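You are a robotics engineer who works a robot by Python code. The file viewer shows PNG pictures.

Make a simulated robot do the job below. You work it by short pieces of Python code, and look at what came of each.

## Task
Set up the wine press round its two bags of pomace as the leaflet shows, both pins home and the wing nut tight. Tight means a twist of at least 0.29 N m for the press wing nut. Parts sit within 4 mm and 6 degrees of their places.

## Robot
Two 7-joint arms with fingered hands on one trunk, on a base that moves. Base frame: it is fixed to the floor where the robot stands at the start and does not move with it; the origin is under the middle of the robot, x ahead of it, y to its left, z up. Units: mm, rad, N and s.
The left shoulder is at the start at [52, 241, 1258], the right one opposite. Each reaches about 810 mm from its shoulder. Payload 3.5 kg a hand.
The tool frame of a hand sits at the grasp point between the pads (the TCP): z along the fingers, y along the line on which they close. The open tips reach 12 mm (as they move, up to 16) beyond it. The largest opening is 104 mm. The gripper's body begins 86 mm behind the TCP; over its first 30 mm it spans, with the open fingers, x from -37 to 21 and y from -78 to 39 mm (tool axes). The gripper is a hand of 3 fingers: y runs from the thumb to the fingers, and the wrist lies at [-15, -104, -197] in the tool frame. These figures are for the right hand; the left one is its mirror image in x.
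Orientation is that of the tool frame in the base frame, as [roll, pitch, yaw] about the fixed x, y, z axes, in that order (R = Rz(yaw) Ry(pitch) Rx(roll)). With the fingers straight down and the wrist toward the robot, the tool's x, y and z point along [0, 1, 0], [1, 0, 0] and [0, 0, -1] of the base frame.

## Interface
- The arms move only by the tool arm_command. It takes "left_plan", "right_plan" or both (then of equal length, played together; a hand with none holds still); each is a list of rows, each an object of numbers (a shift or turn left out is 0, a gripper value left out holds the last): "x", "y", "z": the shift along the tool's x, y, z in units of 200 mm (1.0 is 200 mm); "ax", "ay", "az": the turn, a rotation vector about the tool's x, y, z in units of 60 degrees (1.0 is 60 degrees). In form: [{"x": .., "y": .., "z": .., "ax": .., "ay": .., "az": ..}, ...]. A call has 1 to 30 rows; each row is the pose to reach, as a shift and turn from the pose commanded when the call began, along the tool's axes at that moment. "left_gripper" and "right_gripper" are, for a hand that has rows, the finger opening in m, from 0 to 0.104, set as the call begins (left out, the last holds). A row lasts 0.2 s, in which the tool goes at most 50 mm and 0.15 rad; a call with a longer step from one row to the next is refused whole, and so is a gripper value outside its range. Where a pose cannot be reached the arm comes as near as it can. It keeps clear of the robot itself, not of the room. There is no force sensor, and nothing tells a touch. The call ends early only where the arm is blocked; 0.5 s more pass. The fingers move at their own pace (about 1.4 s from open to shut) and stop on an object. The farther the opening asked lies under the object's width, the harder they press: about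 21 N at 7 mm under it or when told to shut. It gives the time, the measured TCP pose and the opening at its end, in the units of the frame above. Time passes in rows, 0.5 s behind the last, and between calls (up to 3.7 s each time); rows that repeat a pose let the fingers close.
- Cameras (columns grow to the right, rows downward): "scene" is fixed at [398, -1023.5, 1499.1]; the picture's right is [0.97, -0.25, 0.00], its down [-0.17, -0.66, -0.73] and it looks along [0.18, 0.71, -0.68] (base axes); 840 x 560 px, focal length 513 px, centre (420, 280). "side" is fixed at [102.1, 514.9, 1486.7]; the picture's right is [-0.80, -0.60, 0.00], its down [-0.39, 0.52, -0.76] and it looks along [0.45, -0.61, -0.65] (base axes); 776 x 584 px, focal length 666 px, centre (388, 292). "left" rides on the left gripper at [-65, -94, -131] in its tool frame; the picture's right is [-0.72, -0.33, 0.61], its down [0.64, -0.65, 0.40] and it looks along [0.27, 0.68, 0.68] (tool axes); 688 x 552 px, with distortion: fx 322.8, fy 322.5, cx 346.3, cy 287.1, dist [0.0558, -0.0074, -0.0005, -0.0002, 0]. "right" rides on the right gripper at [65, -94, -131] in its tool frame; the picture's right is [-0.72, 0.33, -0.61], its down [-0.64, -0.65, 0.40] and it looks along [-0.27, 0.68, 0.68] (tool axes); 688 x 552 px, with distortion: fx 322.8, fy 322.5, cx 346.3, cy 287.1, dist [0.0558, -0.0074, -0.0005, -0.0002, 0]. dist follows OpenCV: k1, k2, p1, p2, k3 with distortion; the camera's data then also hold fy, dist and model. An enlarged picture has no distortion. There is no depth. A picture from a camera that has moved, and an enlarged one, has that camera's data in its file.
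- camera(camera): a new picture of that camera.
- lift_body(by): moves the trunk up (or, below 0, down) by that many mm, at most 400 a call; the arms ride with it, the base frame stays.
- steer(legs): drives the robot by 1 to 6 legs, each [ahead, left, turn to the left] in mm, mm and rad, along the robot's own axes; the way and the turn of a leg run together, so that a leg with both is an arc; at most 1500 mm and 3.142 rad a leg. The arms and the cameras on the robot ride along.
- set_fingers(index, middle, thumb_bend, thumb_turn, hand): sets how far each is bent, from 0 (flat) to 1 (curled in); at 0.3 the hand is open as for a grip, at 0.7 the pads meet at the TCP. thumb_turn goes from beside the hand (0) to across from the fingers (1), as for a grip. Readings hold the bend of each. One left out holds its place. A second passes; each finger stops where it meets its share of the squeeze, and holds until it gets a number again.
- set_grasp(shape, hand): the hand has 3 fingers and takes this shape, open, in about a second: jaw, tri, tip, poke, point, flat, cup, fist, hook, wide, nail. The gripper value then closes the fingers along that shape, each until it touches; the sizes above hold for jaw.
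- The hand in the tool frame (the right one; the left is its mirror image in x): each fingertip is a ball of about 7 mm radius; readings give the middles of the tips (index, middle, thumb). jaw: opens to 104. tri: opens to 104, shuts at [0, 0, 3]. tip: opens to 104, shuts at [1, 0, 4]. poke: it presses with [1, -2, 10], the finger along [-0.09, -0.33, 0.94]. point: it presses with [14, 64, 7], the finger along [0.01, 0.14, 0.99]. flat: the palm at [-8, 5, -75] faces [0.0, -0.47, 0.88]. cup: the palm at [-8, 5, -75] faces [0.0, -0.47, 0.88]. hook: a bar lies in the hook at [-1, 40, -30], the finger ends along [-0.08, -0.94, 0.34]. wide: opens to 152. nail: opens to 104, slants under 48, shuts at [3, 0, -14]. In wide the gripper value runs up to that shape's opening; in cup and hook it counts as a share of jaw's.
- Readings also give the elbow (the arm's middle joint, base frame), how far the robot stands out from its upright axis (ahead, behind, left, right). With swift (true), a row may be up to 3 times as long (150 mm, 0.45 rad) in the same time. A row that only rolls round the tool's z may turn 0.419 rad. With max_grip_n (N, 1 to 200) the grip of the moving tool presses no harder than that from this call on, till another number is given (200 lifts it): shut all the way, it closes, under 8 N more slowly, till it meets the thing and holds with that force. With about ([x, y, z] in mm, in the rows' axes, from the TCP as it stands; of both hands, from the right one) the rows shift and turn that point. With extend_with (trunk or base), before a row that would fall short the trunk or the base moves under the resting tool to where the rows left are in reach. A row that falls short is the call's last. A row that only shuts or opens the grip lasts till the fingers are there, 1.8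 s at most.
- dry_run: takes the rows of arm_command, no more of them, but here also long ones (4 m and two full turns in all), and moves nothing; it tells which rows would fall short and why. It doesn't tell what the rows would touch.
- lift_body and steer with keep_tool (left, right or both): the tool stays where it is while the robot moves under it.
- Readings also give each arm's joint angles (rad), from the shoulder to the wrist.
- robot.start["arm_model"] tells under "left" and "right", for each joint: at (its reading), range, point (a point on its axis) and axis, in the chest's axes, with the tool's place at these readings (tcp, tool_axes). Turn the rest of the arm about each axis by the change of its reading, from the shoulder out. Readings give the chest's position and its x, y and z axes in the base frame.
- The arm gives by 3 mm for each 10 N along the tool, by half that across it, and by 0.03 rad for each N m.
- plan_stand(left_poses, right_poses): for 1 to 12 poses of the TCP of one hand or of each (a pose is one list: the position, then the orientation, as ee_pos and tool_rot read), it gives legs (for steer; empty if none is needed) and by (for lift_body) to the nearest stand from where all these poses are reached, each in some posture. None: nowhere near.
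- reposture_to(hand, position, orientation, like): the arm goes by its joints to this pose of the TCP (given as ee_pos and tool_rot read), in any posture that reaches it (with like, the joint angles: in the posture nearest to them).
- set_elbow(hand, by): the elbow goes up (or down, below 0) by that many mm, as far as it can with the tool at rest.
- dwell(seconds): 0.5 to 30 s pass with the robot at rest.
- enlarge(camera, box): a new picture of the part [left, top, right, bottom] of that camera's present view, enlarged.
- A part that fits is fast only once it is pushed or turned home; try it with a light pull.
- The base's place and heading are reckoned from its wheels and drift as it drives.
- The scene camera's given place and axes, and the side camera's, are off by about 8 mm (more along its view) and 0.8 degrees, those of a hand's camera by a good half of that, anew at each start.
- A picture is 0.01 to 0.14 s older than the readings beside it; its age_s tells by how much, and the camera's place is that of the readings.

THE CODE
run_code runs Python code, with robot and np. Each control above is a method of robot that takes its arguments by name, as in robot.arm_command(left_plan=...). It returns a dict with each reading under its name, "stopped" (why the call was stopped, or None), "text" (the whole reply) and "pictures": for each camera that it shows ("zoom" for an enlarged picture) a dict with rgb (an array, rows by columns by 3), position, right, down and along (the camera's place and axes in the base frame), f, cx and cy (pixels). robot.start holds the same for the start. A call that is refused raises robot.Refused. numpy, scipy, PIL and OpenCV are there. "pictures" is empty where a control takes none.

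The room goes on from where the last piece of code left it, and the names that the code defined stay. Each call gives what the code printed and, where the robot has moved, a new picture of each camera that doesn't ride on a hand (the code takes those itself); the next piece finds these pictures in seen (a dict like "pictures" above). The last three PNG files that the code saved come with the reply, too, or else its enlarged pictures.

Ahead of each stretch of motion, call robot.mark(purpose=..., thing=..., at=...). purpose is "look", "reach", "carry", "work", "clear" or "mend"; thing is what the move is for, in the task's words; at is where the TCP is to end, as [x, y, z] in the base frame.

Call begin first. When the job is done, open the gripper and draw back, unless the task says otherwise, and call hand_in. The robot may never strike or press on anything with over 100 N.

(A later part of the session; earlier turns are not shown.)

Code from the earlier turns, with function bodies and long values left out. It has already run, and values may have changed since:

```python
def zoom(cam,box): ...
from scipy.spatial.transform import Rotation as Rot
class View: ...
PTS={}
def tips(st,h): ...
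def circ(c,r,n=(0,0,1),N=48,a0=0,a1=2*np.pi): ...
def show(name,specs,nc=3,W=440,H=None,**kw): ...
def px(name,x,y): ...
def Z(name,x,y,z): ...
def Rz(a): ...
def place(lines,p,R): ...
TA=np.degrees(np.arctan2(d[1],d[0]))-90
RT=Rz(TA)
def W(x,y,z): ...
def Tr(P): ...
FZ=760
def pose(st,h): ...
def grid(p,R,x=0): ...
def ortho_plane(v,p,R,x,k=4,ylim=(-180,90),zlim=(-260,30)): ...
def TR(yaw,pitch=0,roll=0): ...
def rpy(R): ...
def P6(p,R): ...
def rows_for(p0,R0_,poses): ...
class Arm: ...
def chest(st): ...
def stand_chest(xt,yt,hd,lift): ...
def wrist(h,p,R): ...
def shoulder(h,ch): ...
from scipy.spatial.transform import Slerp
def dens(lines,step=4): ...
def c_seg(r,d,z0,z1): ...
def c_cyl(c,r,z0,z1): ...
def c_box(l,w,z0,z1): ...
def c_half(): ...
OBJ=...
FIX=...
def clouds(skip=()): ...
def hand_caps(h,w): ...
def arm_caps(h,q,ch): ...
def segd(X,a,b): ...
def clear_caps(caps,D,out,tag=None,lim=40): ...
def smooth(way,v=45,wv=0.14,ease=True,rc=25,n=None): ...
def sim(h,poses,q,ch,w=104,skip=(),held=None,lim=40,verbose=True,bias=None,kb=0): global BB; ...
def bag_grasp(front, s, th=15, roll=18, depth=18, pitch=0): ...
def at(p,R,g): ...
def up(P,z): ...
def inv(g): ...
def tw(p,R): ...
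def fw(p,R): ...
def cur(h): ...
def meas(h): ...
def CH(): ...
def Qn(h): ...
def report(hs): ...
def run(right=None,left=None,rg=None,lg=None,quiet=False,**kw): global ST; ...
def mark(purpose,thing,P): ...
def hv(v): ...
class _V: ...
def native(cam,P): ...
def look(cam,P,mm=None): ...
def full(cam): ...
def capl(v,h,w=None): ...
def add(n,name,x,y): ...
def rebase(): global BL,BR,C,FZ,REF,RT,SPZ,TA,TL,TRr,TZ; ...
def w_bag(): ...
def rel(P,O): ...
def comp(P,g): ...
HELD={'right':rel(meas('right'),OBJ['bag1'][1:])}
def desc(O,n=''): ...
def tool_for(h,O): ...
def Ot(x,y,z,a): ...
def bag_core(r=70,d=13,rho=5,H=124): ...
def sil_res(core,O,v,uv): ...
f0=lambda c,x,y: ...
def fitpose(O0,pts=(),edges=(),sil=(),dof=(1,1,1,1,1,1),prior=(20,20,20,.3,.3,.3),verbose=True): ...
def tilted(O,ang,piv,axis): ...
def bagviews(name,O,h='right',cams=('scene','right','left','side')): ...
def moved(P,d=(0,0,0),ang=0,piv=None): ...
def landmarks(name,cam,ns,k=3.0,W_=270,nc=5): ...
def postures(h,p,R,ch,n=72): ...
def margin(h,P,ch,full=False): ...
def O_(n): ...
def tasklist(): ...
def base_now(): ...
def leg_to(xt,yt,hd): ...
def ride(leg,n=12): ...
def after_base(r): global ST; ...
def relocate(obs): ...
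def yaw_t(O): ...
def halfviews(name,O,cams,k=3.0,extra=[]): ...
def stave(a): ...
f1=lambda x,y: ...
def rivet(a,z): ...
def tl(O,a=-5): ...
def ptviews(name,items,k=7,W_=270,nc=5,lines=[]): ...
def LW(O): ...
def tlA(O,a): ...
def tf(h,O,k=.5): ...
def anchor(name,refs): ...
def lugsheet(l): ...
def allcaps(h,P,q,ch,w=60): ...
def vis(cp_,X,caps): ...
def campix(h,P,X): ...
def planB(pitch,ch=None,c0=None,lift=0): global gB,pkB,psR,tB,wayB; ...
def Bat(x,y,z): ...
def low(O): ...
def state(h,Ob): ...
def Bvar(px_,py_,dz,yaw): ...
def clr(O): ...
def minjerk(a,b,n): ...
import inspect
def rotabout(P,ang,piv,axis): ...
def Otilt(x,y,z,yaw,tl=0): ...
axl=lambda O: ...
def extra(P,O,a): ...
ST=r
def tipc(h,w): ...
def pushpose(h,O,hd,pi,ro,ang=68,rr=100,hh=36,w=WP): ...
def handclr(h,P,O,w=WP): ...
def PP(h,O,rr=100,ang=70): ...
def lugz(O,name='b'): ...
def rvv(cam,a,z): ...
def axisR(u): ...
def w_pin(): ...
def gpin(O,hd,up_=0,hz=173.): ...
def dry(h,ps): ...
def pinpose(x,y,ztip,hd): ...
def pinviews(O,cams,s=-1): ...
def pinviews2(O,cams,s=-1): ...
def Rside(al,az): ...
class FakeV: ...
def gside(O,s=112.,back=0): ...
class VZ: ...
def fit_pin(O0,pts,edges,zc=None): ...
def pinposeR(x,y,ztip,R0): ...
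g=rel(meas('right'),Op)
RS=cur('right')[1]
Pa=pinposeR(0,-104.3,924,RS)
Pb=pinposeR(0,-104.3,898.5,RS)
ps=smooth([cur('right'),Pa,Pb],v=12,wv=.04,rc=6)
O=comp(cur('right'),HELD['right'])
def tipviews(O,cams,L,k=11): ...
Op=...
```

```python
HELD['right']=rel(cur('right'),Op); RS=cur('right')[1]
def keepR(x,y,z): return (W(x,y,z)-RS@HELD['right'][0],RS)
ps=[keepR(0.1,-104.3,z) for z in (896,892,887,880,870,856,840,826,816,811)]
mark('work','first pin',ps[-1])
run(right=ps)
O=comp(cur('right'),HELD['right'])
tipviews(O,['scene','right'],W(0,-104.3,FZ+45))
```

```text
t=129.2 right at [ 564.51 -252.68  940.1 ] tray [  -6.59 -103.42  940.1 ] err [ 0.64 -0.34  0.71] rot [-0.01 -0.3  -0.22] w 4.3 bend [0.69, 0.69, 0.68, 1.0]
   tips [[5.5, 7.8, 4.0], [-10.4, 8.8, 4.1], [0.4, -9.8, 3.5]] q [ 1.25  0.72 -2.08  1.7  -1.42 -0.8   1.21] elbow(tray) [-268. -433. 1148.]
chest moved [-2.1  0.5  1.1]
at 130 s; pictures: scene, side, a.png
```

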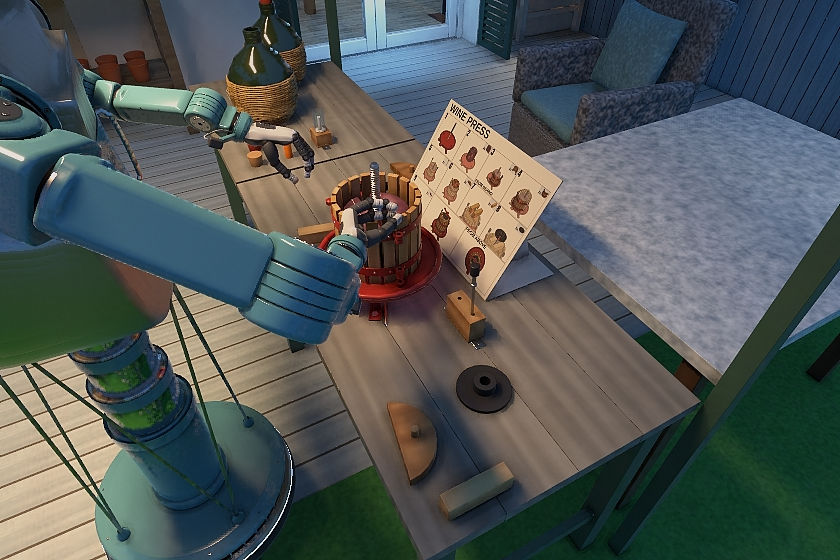

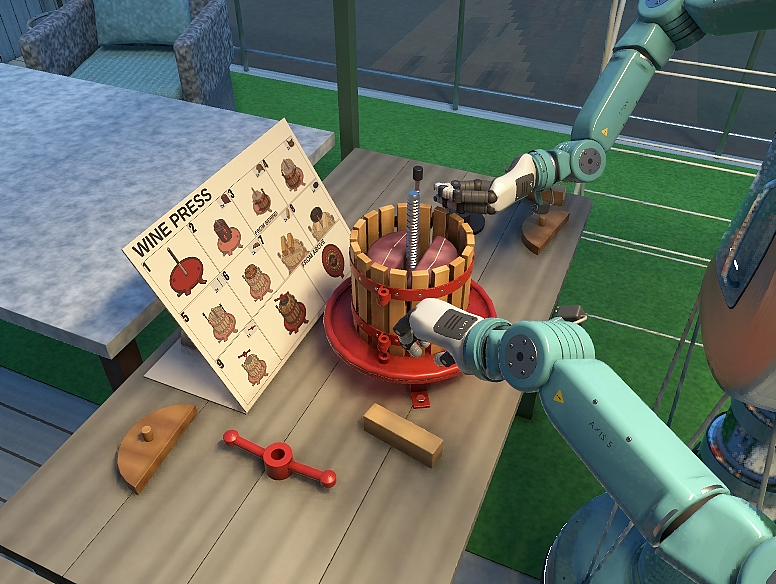

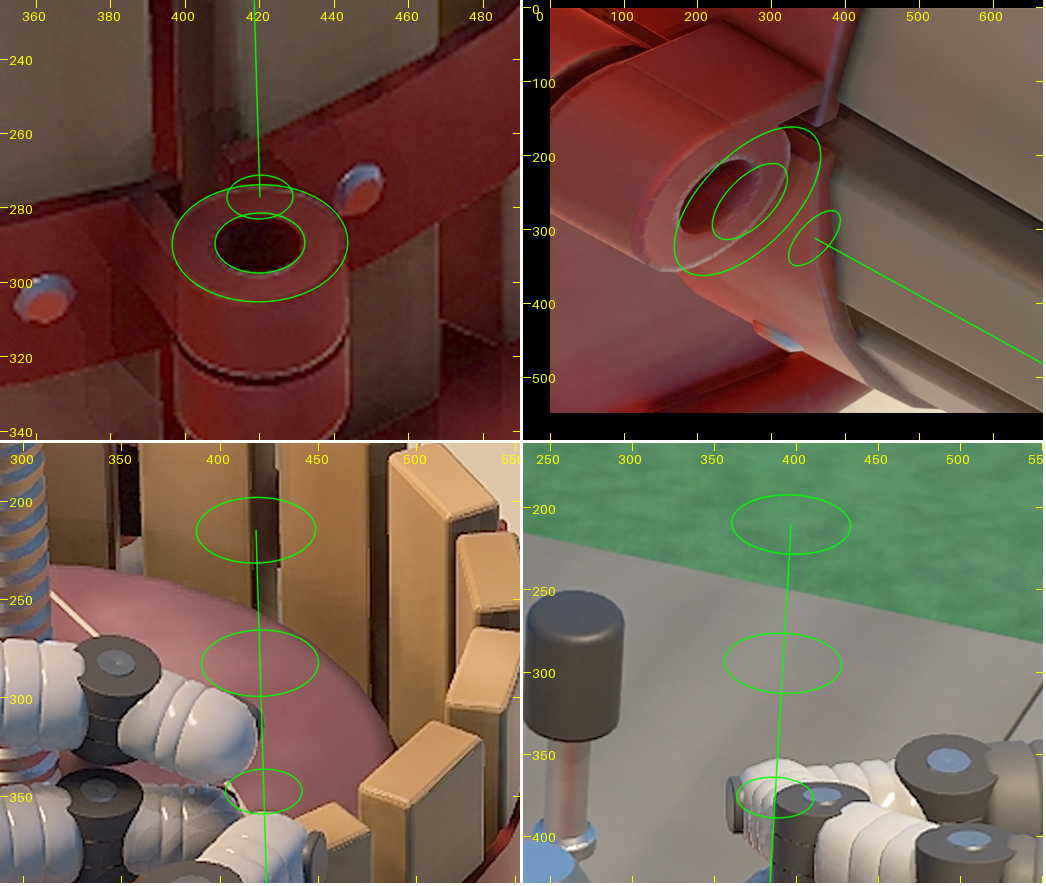

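```python
v=hv(View('scene',zoom('scene',[320,220,500,340]))); vl=full('left'); vr=full('right'); vs=hv(View('side',zoom('side',[300,150,600,376])))
show('a',[(v,(420,280),.82),(vs,(388,292),.88),(vl,(344,276),1.),(vr,(344,276),1.)],nc=2,W=690,H=560,gain=1.6)
```

```text
at 130 s; pictures: a.png
```

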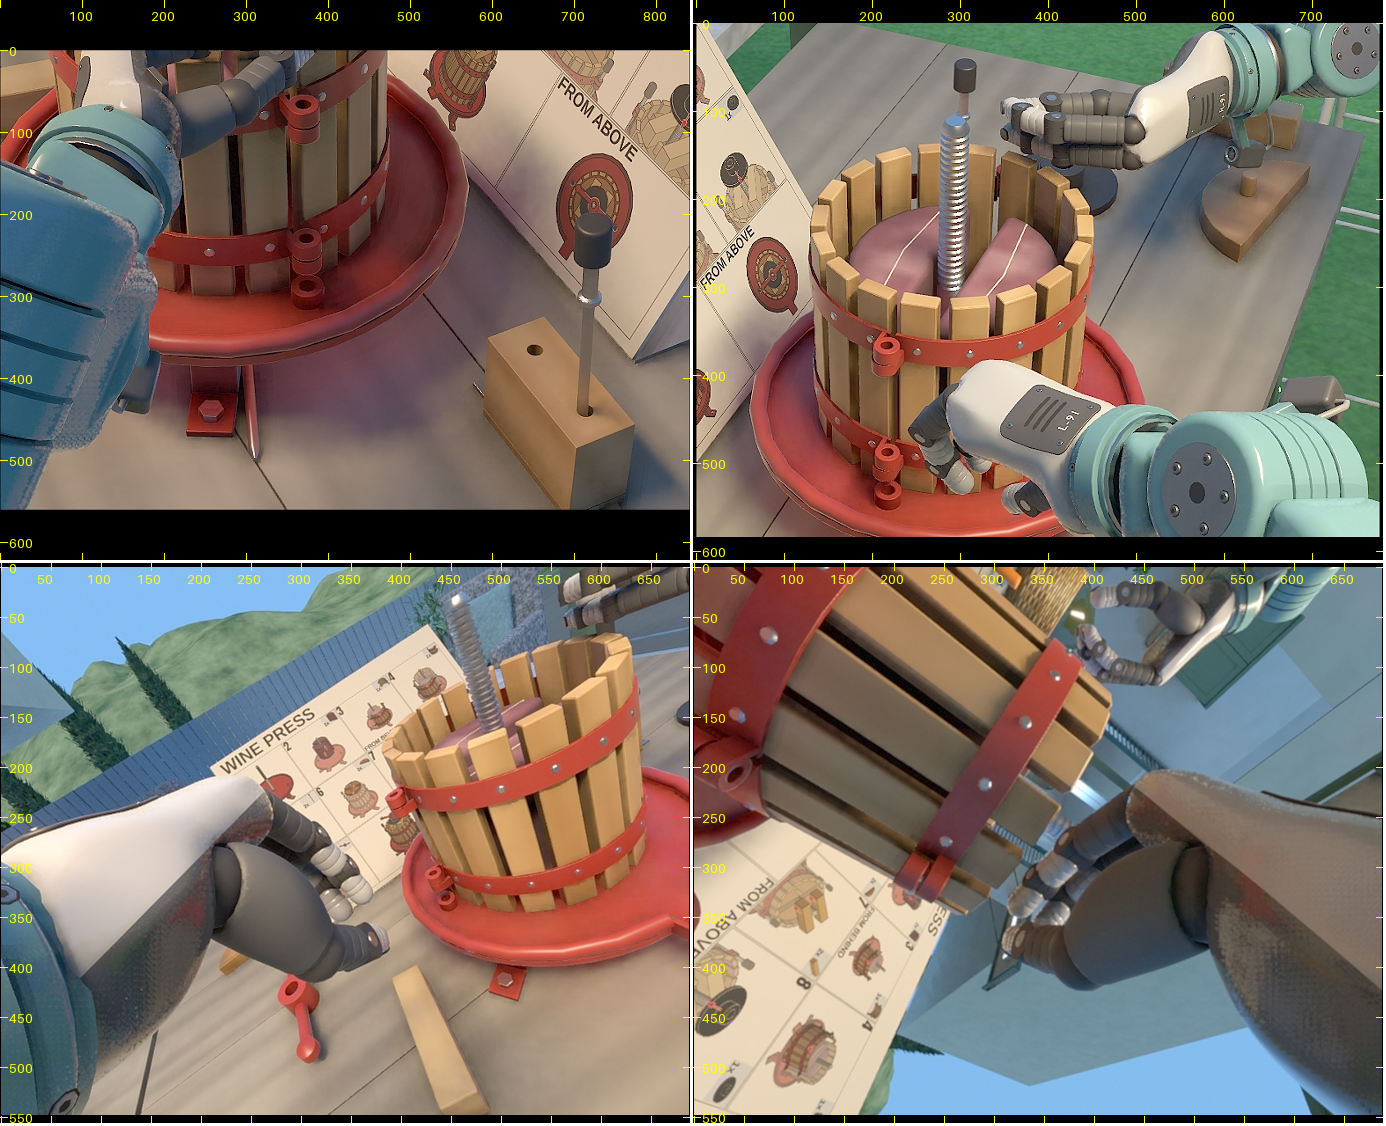

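```python
Xt=Z('a',256,459,703.3); Xs=Z('a',247,368,705); print(Tr(Xt),Tr(Xs),Tr(Z('a',211,410,708)),[Tr(Z('a',x,y,704)).round(1) for x,y in ((187,432),(235,433),(236,395),(188,395))])
c=(Xt+Xs)/2
show('b',[(look('scene',c,90),c,7)],nc=1,W=900,H=700,gain=2.0)
Y=Tr(FIX['tray']); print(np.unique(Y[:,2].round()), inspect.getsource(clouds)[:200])
print({k:Tr(v).round(1) for k,v in PTS.items()})
```

```text
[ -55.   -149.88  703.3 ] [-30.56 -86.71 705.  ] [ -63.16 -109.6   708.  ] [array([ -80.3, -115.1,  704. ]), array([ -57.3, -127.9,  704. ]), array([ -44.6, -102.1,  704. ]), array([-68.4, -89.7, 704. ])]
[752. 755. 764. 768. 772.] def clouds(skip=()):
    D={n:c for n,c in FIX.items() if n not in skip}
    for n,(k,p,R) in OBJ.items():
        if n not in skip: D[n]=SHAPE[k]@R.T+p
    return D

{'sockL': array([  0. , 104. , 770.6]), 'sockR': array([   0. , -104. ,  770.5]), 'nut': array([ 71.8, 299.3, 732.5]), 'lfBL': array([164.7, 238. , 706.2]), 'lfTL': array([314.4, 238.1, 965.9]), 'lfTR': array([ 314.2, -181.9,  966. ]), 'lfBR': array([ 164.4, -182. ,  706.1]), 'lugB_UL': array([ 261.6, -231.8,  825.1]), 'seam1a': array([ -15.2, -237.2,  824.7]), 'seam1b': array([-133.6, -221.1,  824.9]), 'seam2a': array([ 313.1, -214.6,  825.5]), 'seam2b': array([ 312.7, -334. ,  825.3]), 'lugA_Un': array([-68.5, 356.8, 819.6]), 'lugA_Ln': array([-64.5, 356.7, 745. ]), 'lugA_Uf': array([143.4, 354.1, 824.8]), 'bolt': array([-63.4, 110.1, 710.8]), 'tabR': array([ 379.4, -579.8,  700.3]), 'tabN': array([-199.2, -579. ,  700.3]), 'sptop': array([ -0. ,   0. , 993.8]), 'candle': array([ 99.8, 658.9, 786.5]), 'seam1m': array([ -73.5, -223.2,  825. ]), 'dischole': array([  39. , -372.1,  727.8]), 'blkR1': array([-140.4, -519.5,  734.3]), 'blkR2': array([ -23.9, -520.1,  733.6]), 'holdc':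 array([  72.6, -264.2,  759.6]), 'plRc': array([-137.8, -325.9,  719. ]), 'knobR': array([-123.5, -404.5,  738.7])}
at 130 s; pictures: b.png
```

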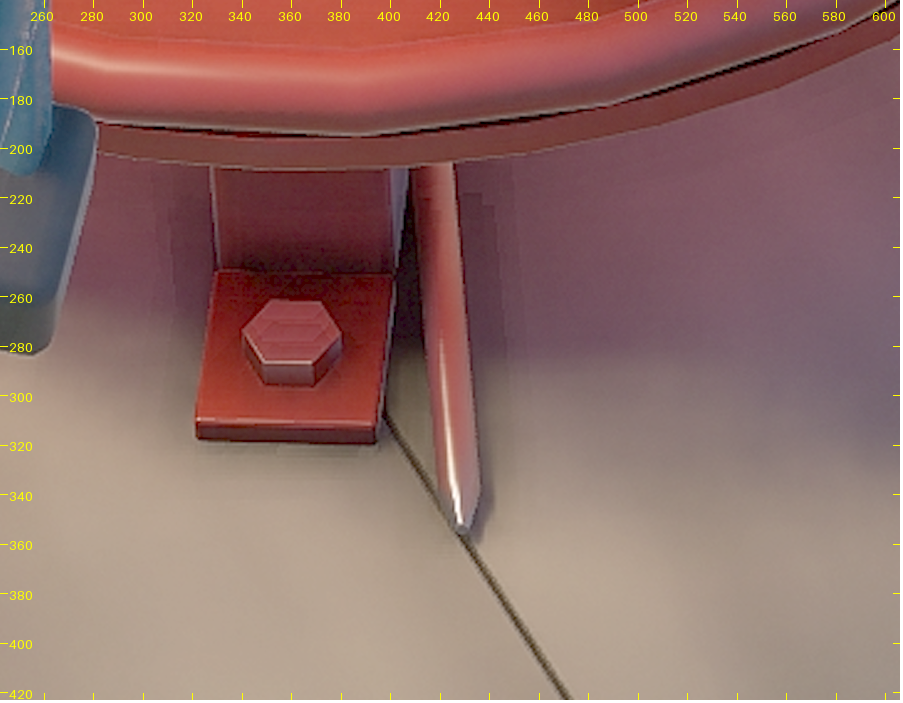

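```python
Xt=Z('b',461,529,703.1); Xs=Z('b',433,170,705.6); u=(Xs-Xt)/np.linalg.norm(Xs-Xt); Op=(Xt,axisR(u)); OBJ['pin1']=(OBJ['pin1'][0],*Op)
print(Tr(Xt),RT.T@u,Tr(Xt+172*u))
tabc=[Z('b',x,y,704.5) for x,y in ((197,420),(378,424),(395,274),(216,270))]; print([Tr(t).round(1) for t in tabc])
# add the foot (tab, bolt, leg) to the fixed things
er=np.array([-.5,-.866,0]); et=np.array([.866,-.5,0]); pts_=[]
for r_ in np.arange(112,141.5,2):
    for t_ in np.arange(-13,13.5,2): pts_.append(r_*er+t_*et+[0,0,704.5])
for z_ in np.arange(701,752,3):
    for r_ in np.arange(90,113,3.6):
        for t_ in (-13,-6,0,6,13): pts_.append(r_*er+t_*et+[0,0,z_])
for a in range(0,360,30): pts_.append(127*er+Rz(a)@[7,0,711])
FIX['foot']=np.array([W(*p) for p in pts_])
azp=np.degrees(np.arctan2(*(RT.T@u)[1::-1])); print('pin azimuth',azp)
def gtip(s,ro,z,hd=None):
    R=TR(TA+(azp-90 if hd is None else hd),0,ro); X=Xt+u*s; X[2]=z
    return (X-R@[1,0,3.5],R)
for ro in (20,26,32):
    P=gtip(12.5,ro,708.3); print(ro,margin('right',P,CH(),True)); sim('right',[P],None,CH(),20,skip=('pin1',))
P0=cur('right'); Pg=gtip(12.5,26,708.3); Pp=(Pg[0]+RT@[-12,-45,70],Pg[1]); sl=Slerp([0,1],Rot.from_matrix([P0[1],Pp[1]]))
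ps=smooth([P0,(W(-25,-140,958),sl(.06).as_matrix()),(W(-50,-205,900),sl(.55).as_matrix()),Pp],v=35,wv=.14,rc=25)
q,_=sim('right',ps,Qn('right'),CH(),6); sim('right',[Pp],q,CH(),104); dry('right',ps+[Pg])
```

```text
[ -55.64 -149.14  703.1 ] [0.37 0.93 0.04] [  8.79  10.21 709.41]
[array([ -80.4, -114.4,  704.5]), array([ -58. , -126.9,  704.5]), array([ -43.5, -101.5,  704.5]), array([-66. , -88.9, 704.5])]
pin azimuth 67.98524832871857
20 (np.float64(0.9066883643513048), array([ 0.72,  0.51, -1.46,  1.37, -0.04, -0.85,  2.03]))
right rows 1
    [(-5.5, 'tip-table', 0), (0.3, 'tip-foot', 0), (5.7, 'mid-table', 0), (6.4, 'idx-tray', 0), (13.0, 'thb-tray', 0), (13.8, 'idx-table', 0), (18.3, 'thb-foot', 0), (19.0, 'thb-table', 0), (21.6, 'tip-tray', 0)]
26 (np.float64(0.9242193256261384), array([ 0.64,  0.53, -1.36,  1.37, -0.14, -0.73,  2.08]))
right rows 1
    [(-6.6, 'tip-table', 0), (0.1, 'tip-foot', 0), (4.0, 'mid-table', 0), (10.1, 'idx-tray', 0), (14.1, 'idx-table', 0), (17.0, 'thb-tray', 0), (18.1, 'thb-table', 0), (19.4, 'thb-foot', 0), (23.5, 'tip-tray', 0)]
32 (np.float64(0.9248252700170725), array([ 0.5 ,  0.52, -1.16,  1.35, -0.23, -0.59,  2.04]))
right rows 1
    [(-7.2, 'tip-table', 0), (-0.0, 'tip-foot', 0), (2.2, 'mid-table', 0), (13.8, 'idx-tray', 0), (14.2, 'idx-table', 0), (17.1, 'thb-table', 0), (19.9, 'thb-foot', 0), (20.7, 'thb-tray', 0), (24.2, 'tip-tray', 0)]
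right rows 20 ikerr 0.0 q_end [ 0.91  0.8  -1.65  1.72 -0.02 -0.84  2.23] margin [1.71 1.18 0.49 0.5  1.46 0.94 0.77] elbow_end(tray) [-316. -446. 1098.] maxdq 0.09
    [(15.8, 'idx-halfB', 0), (17.1, 'tip-halfB', 0), (24.5, 'tip-halfA', 0), (31.0, 'idx-halfA', 0), (35.8, 'mid-halfB', 0)]
right rows 1 ikerr 0.0 q_end [ 0.91  0.8  -1.65  1.72 -0.02 -0.84  2.23] margin [2.06 1.2  0.91 0.79 2.85 1.17 0.77] elbow_end(tray) [-316. -446. 1098.] maxdq 0.00
    []
every row is in reach
right fingertips at the last pose, as now bent (base frame): [[538.0, -289.0, 710.0], [536.0, -304.0, 702.0], [519.0, -292.0, 708.0]]
at 130 s; pictures: scene, side
```

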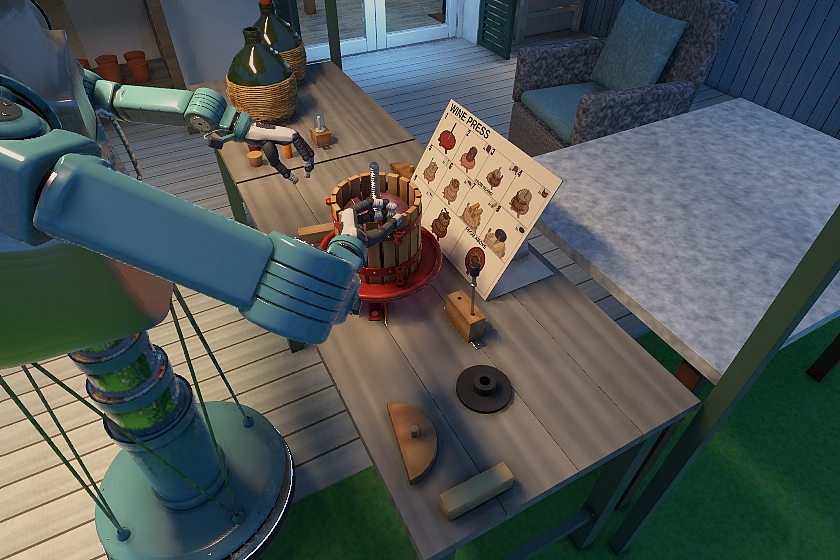

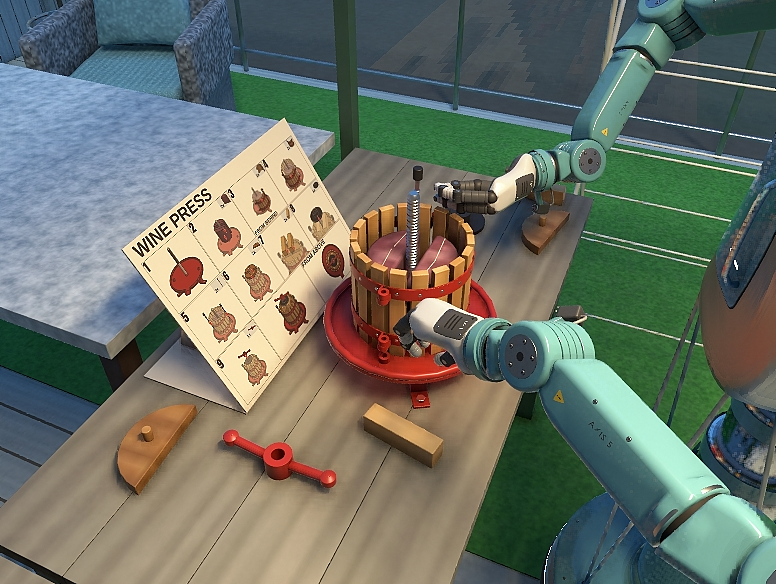

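```python
Pg=gtip(12.5,22,708.3); Pp=(Pg[0]+RT@[-12,-42,62],Pg[1]); sl=Slerp([0,1],Rot.from_matrix([P0[1],Pp[1]]))
ps=smooth([P0,(W(-25,-140,958),sl(.06).as_matrix()),(W(-50,-205,900),sl(.55).as_matrix()),Pp],v=35,wv=.14,rc=25)
sim('right',[Pp],None,CH(),104)
mark('mend','first pin',Pg)
run(right=ps)
r=robot.set_grasp(shape='tip',hand='right'); ST=r; report(['right'])
c=Xt+u*30; vr=full('right')
show('a',[(look('right',c,110),c,5.5),(vr,(344,276),1.0,{'lines':[]})],nc=2,W=690,H=560,gain=1.8,lines=place(w_pin(),*Op)+[np.array(tabc+tabc[:1])])
```

```text
right rows 1
    []
t=134.3 right at [ 524.78 -343.18  773.5 ] tray [ -65.51 -182.78  773.5 ] err [-1.41 -1.5   0.33] rot [-0.07 -0.07 -0.21] w 4.3 bend [0.69, 0.69, 0.68, 1.0]
   tips [[5.5, 7.8, 4.0], [-10.4, 8.8, 4.1], [0.4, -9.8, 3.5]] q [ 0.89  0.76 -1.62  1.71  0.03 -0.92  2.14] elbow(tray) [-311. -439. 1089.]
t=135.2 right at [ 524.78 -343.18  773.5 ] tray [ -65.51 -182.78  773.5 ] err [-1.41 -1.5   0.33] rot [-0.15 -0.22 -0.16] w 96.6 bend [0.31, 0.92, 0.35, 0.98]
   tips [[0.3, 58.8, 3.4], [-8.9, -5.2, -44.9], [-0.5, -56.8, 2.2]] q [ 0.89  0.76 -1.62  1.71  0.03 -0.92  2.14] elbow(tray) [-311. -439. 1089.]
at 136 s; pictures: scene, side, a.png
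```

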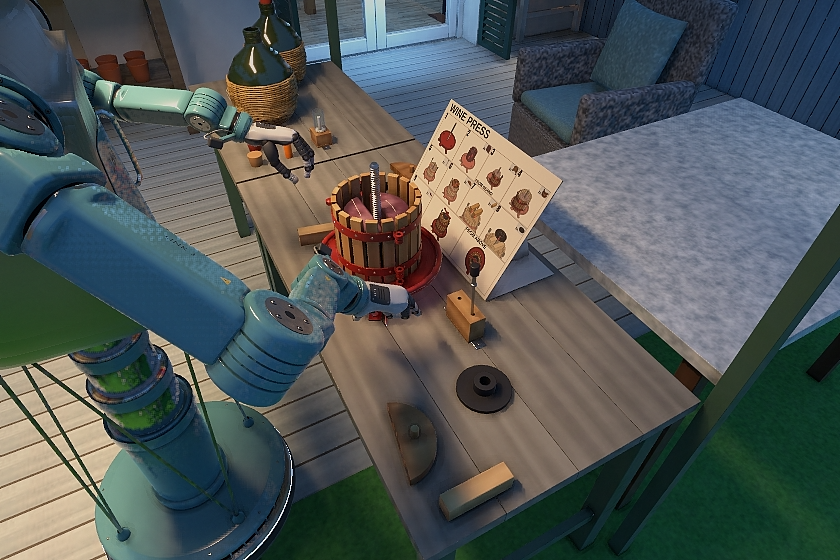

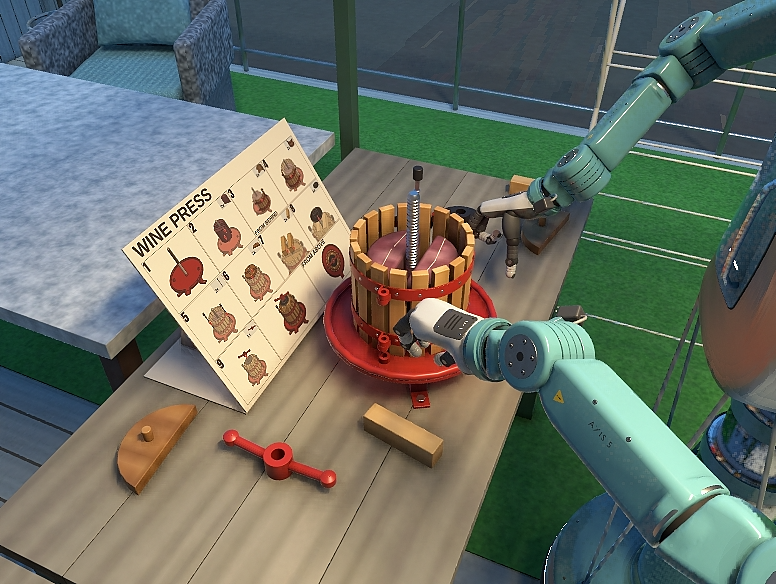

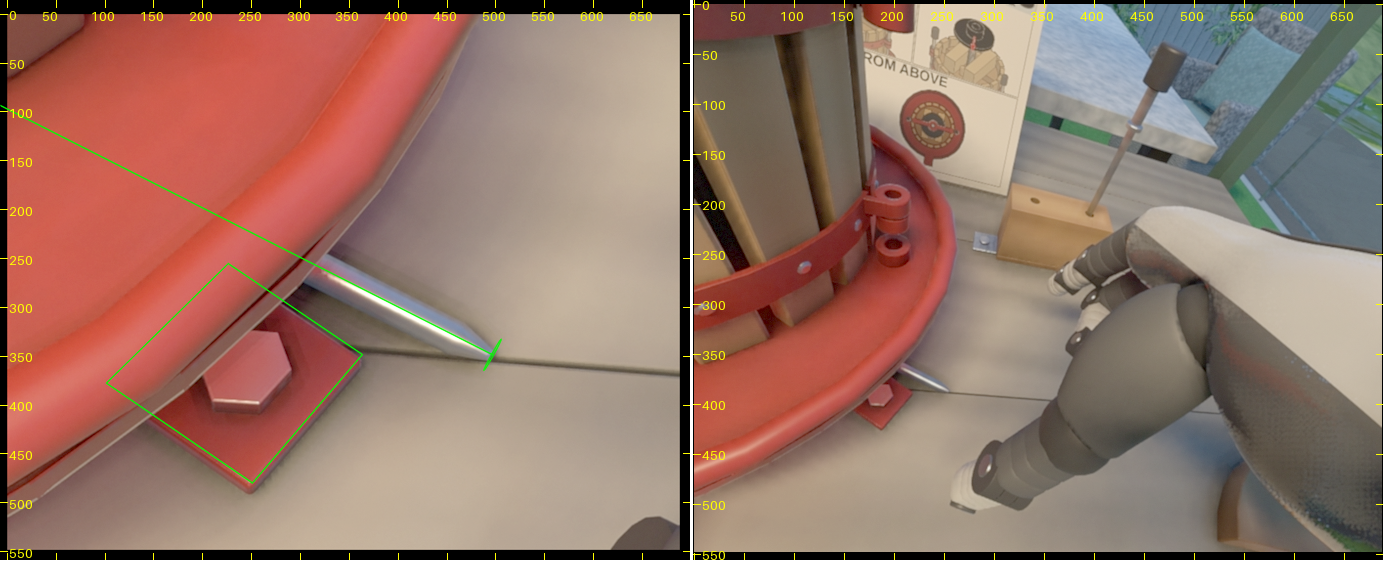

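```python
Pg=gtip(12.5,22,708.0); Pq=gtip(4,22,716)
ps=smooth([cur('right'),(Pg[0]+RT@[-8,-24,26],Pg[1]),Pq,Pg],v=13,wv=.1,rc=6); print(len(ps))
run(right=ps,rg=18)
tp=[tw(t,np.eye(3))[0] for t in tips(ST,'right')]; print([ (Op[1].T@(t-Op[0])).round(1) for t in tp],[t[2] for t in tp])
c=Xt+u*12
show('a',[(look('right',c,60),c,9),(look('scene',c,60),c,9)],nc=2,W=620,H=500,gain=1.8,lines=place(w_pin(),*Op)+[np.array(tabc+tabc[:1])],pts=tp)
```

```text
8
t=140.1 right at [ 528.69 -298.79  711.4 ] tray [ -51.79 -140.38  711.4 ] err [ 0.17 -0.73  0.53] rot [-0.04 -0.24 -0.33] w 18.7 bend [0.64, 0.93, 0.63, 1.0]
   tips [[-0.2, 14.5, 3.0], [-8.9, -3.2, -47.3], [0.8, -14.6, 1.7]] q [ 0.81  0.52 -1.62  1.39 -0.06 -0.83  2.2 ] elbow(tray) [-301. -377. 1049.]
[array([13.8, -7.4, 10.6]), array([-11. , -48.2, -14.6]), array([-15.2,  -4.2,  11.3])] [np.float64(708.6053258113604), np.float64(751.90699309226), np.float64(710.0613580360357)]
at 140 s; pictures: scene, side, a.png
```

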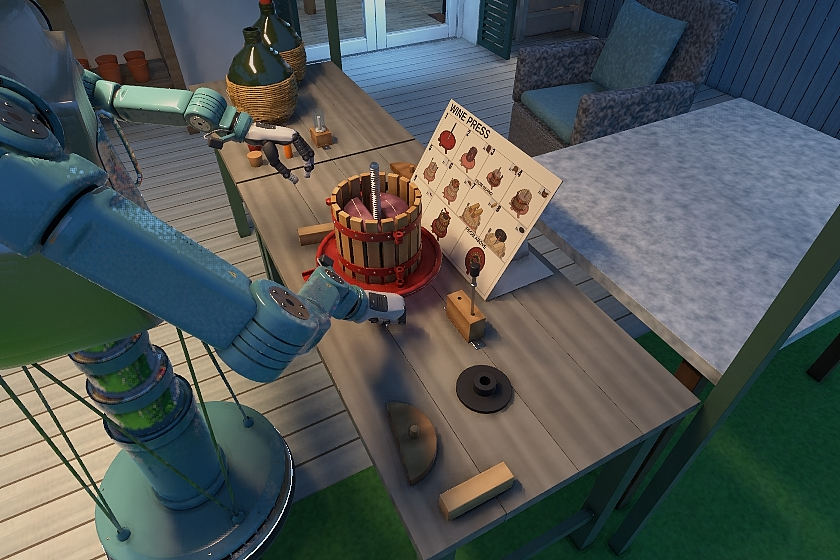

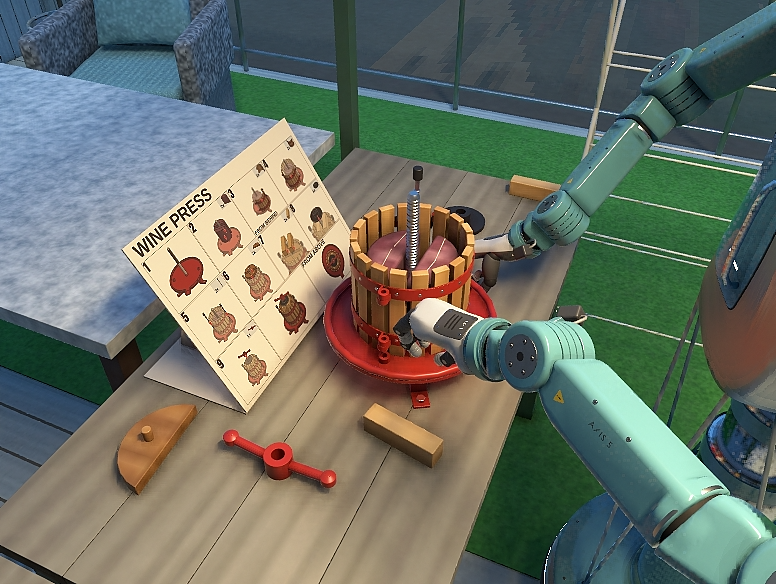

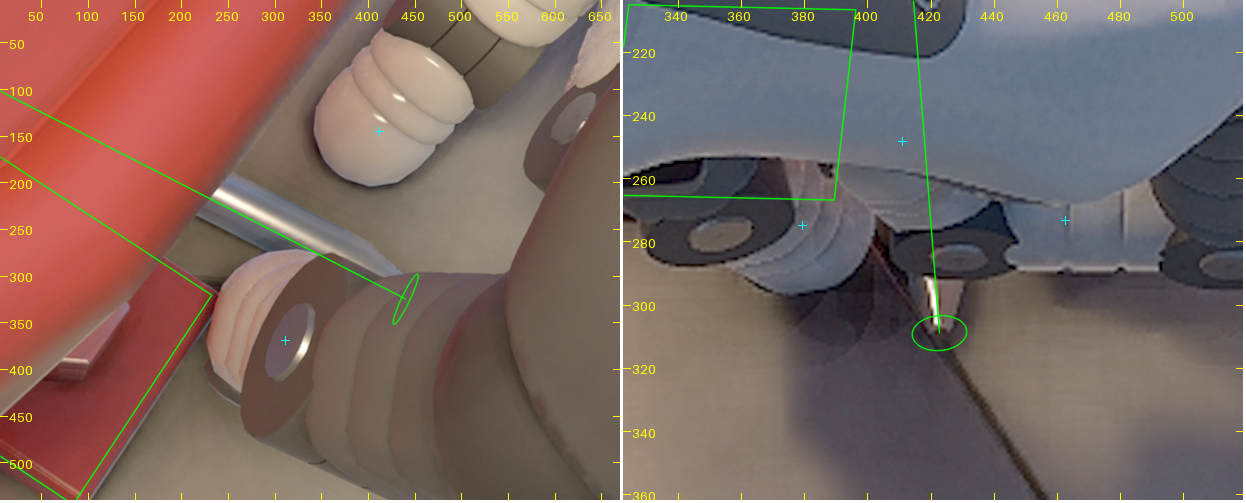

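```python
P=cur('right'); P=rotabout(P,3,P[0]+P[1]@[0,0,3],-Rz(TA+azp-90)@[0,1,0]); P=(P[0]+u*1.2+[0,0,-1.9],P[1])
print([(P[0]+P[1]@t)[2] for t in np.array(ST['right_fingertips'])])
run(right=[P,P],quiet=True)
run(right=[P]*2,rg=0)
tp=[tw(t,np.eye(3))[0] for t in tips(ST,'right')]; print([ (Op[1].T@(t-Op[0])).round(1) for t in tp],[t[2] for t in tp])
show('a',[(look('right',c,60),c,9),(look('scene',c,60),c,9)],nc=2,W=620,H=500,gain=1.8,lines=place(w_pin(),*Op)+[np.array(tabc+tabc[:1])],pts=tp)
```

```text
[np.float64(706.917088915072), np.float64(749.3095645994058), np.float64(706.9718929322146)]
t=142.6 right at [ 525.4  -296.98  712.2 ] tray [ -54.6  -137.88  712.2 ] err [-3.17 -0.12  3.19] rot [-0.05  0.22 -0.05] w 0.1 bend [0.71, 0.95, 0.7, 1.0]
   tips [[2.1, 2.3, 2.5], [-9.2, -4.7, -50.6], [0.4, -8.9, 3.7]] q [ 0.79  0.52 -1.62  1.4  -0.13 -0.86  2.23] elbow(tray) [-304. -374. 1045.]
[array([-2. , -6.9, 14. ]), array([-18.4, -50.6, -14.7]), array([-12.6,  -3. ,  12.8])] [np.float64(710.77842946367), np.float64(755.4290672349717), np.float64(708.486414463151)]
at 143 s; pictures: scene, side, a.png
```

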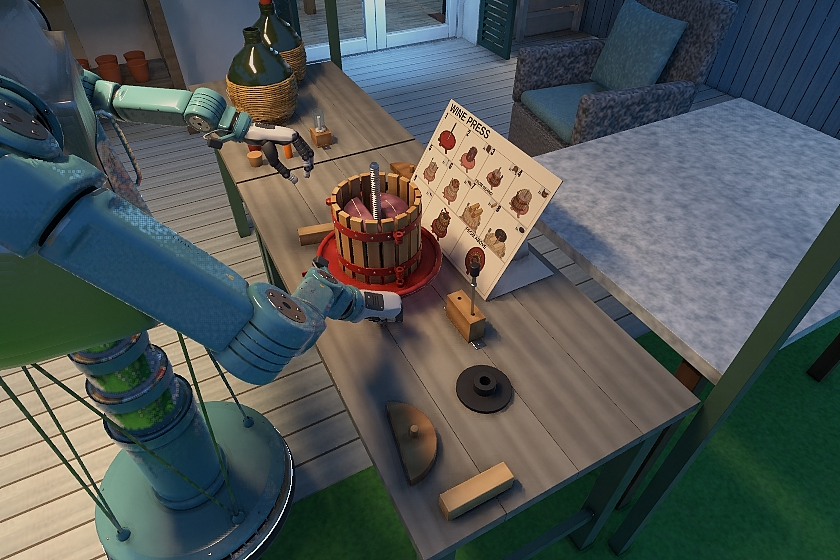

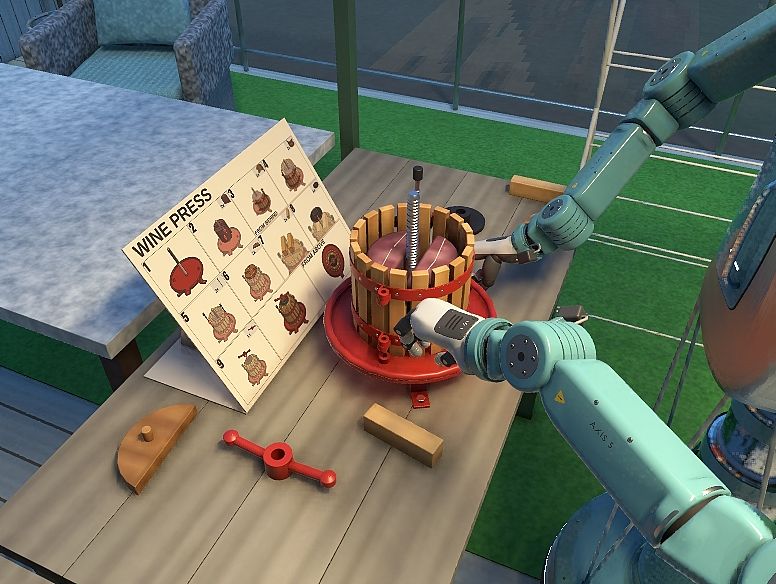

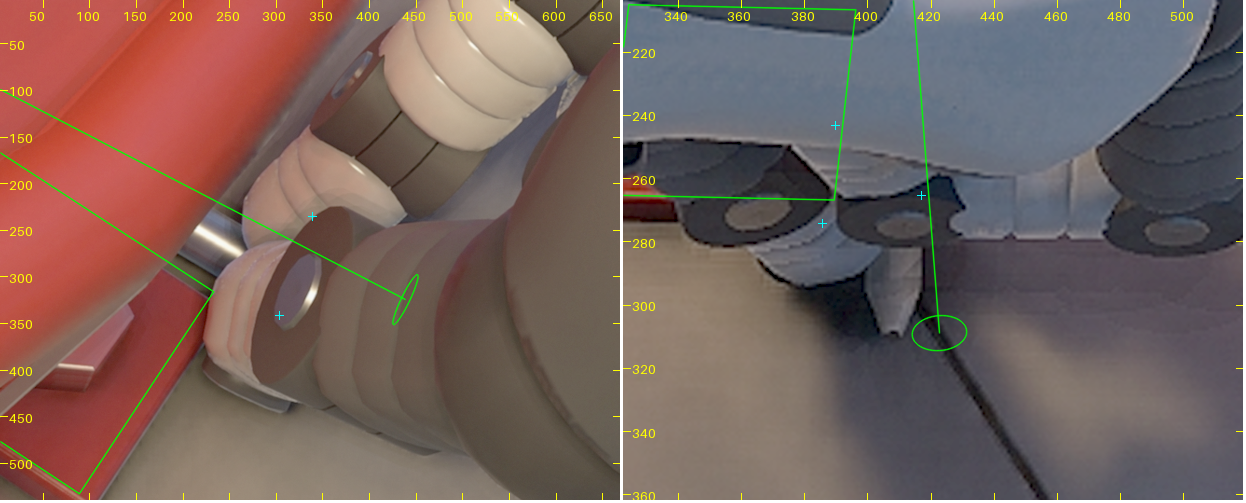

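```python
uh=u*[1,1,0]/np.linalg.norm(u[:2]); lat=np.cross(uh,[0,0,1.])
P0=cur('right'); P1=(P0[0]-uh*20+lat*5,P0[1])
mark('mend','first pin',P1)
run(right=minjerk(P0,P1,4))
tp=[tw(t,np.eye(3))[0] for t in tips(ST,'right')]; print([ (Op[1].T@(t-Op[0])).round(1) for t in tp],[t[2] for t in tp])
c=Xt+u*0
show('a',[(look('right',c,90),c,6),(look('scene',c,90),c,6)],nc=2,W=620,H=500,gain=1.8,lines=place(w_pin(),*Op)+[np.array(tabc+tabc[:1])],pts=tp)
```

```text
t=143.7 right at [ 530.05 -315.19  713.6 ] tray [ -54.12 -156.67  713.6 ] err [-0.28  2.2   4.59] rot [ 0.26 -0.04  0.04] w 0.1 bend [0.71, 0.95, 0.7, 1.0]
   tips [[2.4, 0.9, 3.3], [-9.2, -4.7, -50.6], [1.0, -6.8, 2.9]] q [ 0.78  0.56 -1.6   1.41 -0.16 -0.83  2.24] elbow(tray) [-312. -387. 1049.]
[array([ 3.8, -9.2, -2.6]), array([-11.4, -53.6, -32.1]), array([-3.7, -7.5, -4.1])] [np.float64(711.5053203864512), np.float64(756.6370031073307), np.float64(710.942164869657)]
at 144 s; pictures: scene, side, a.png
```

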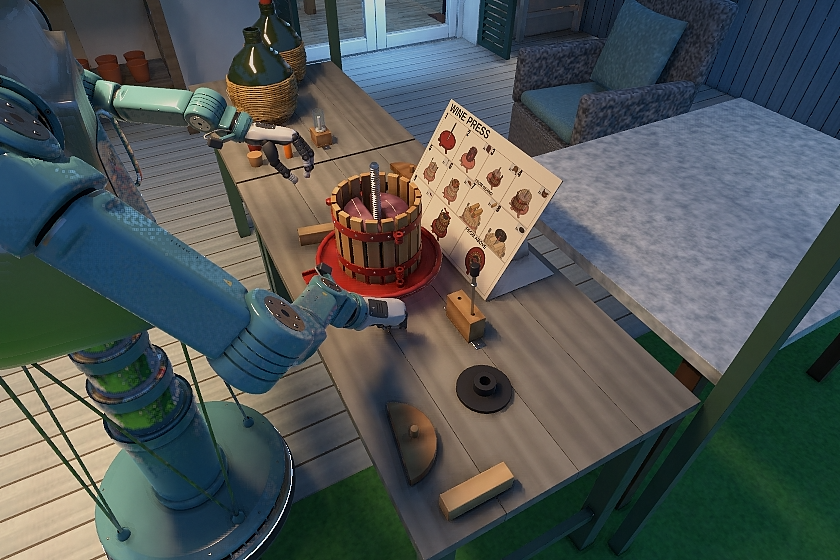

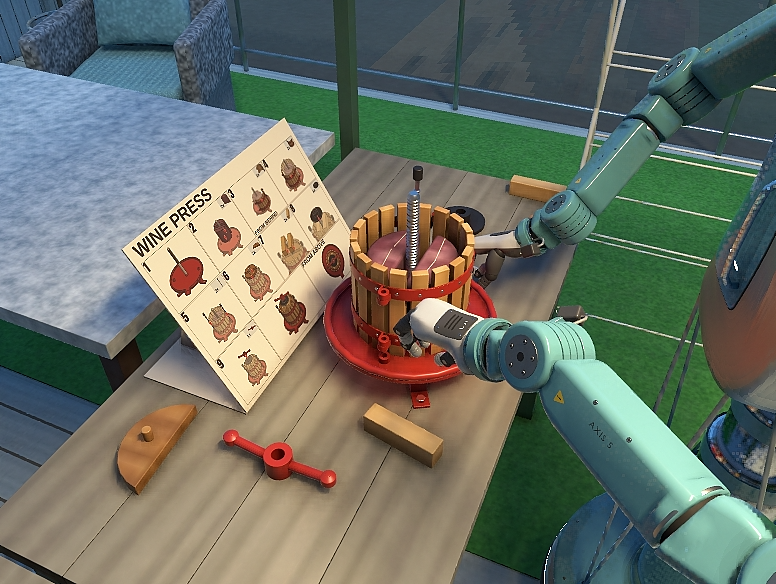

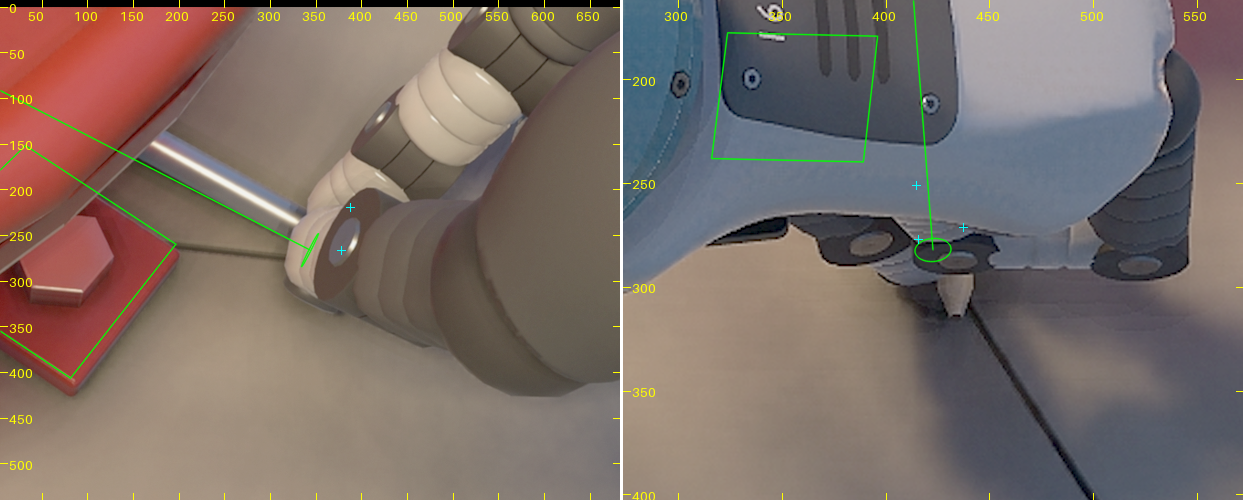

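```python
P0=cur('right'); z0=P0[0][2]+1.8
P1=(W(-42,-195,z0),Rz(7)@P0[1]); P2=(W(-32,-240,z0),Rz(14)@P0[1])
ps=smooth([P0,P1,P2],v=13,wv=.1,rc=15); print(len(ps))
mark('mend','first pin',P2)
run(right=ps)
tp=[tw(t,np.eye(3))[0] for t in tips(ST,'right')]; print([Tr(t).round(1) for t in tp])
c=W(-25,-190,705)
show('a',[(look('right',c,200),c,3.2),(look('scene',c,200),c,3.2)],nc=2,W=660,H=560,gain=1.8,pts=tp)
```

```text
8
t=145.7 right at [ 570.65 -391.19  711.9 ] tray [ -31.5  -239.82  711.9 ] err [0.45 0.29 1.09] rot [ 0.22 -0.14 -0.33] w 0.1 bend [0.71, 0.95, 0.7, 1.0]
   tips [[2.4, 0.9, 3.3], [-9.2, -4.7, -50.6], [1.0, -6.8, 2.9]] q [ 0.85  0.73 -1.64  1.27 -0.18 -0.35  2.15] elbow(tray) [-315. -429. 1079.]
[array([ -30. , -236.5,  709.8]), array([ -42.5, -266.1,  754.9]), array([ -37.8, -236.9,  709.2])]
at 146 s; pictures: scene, side, a.png
```

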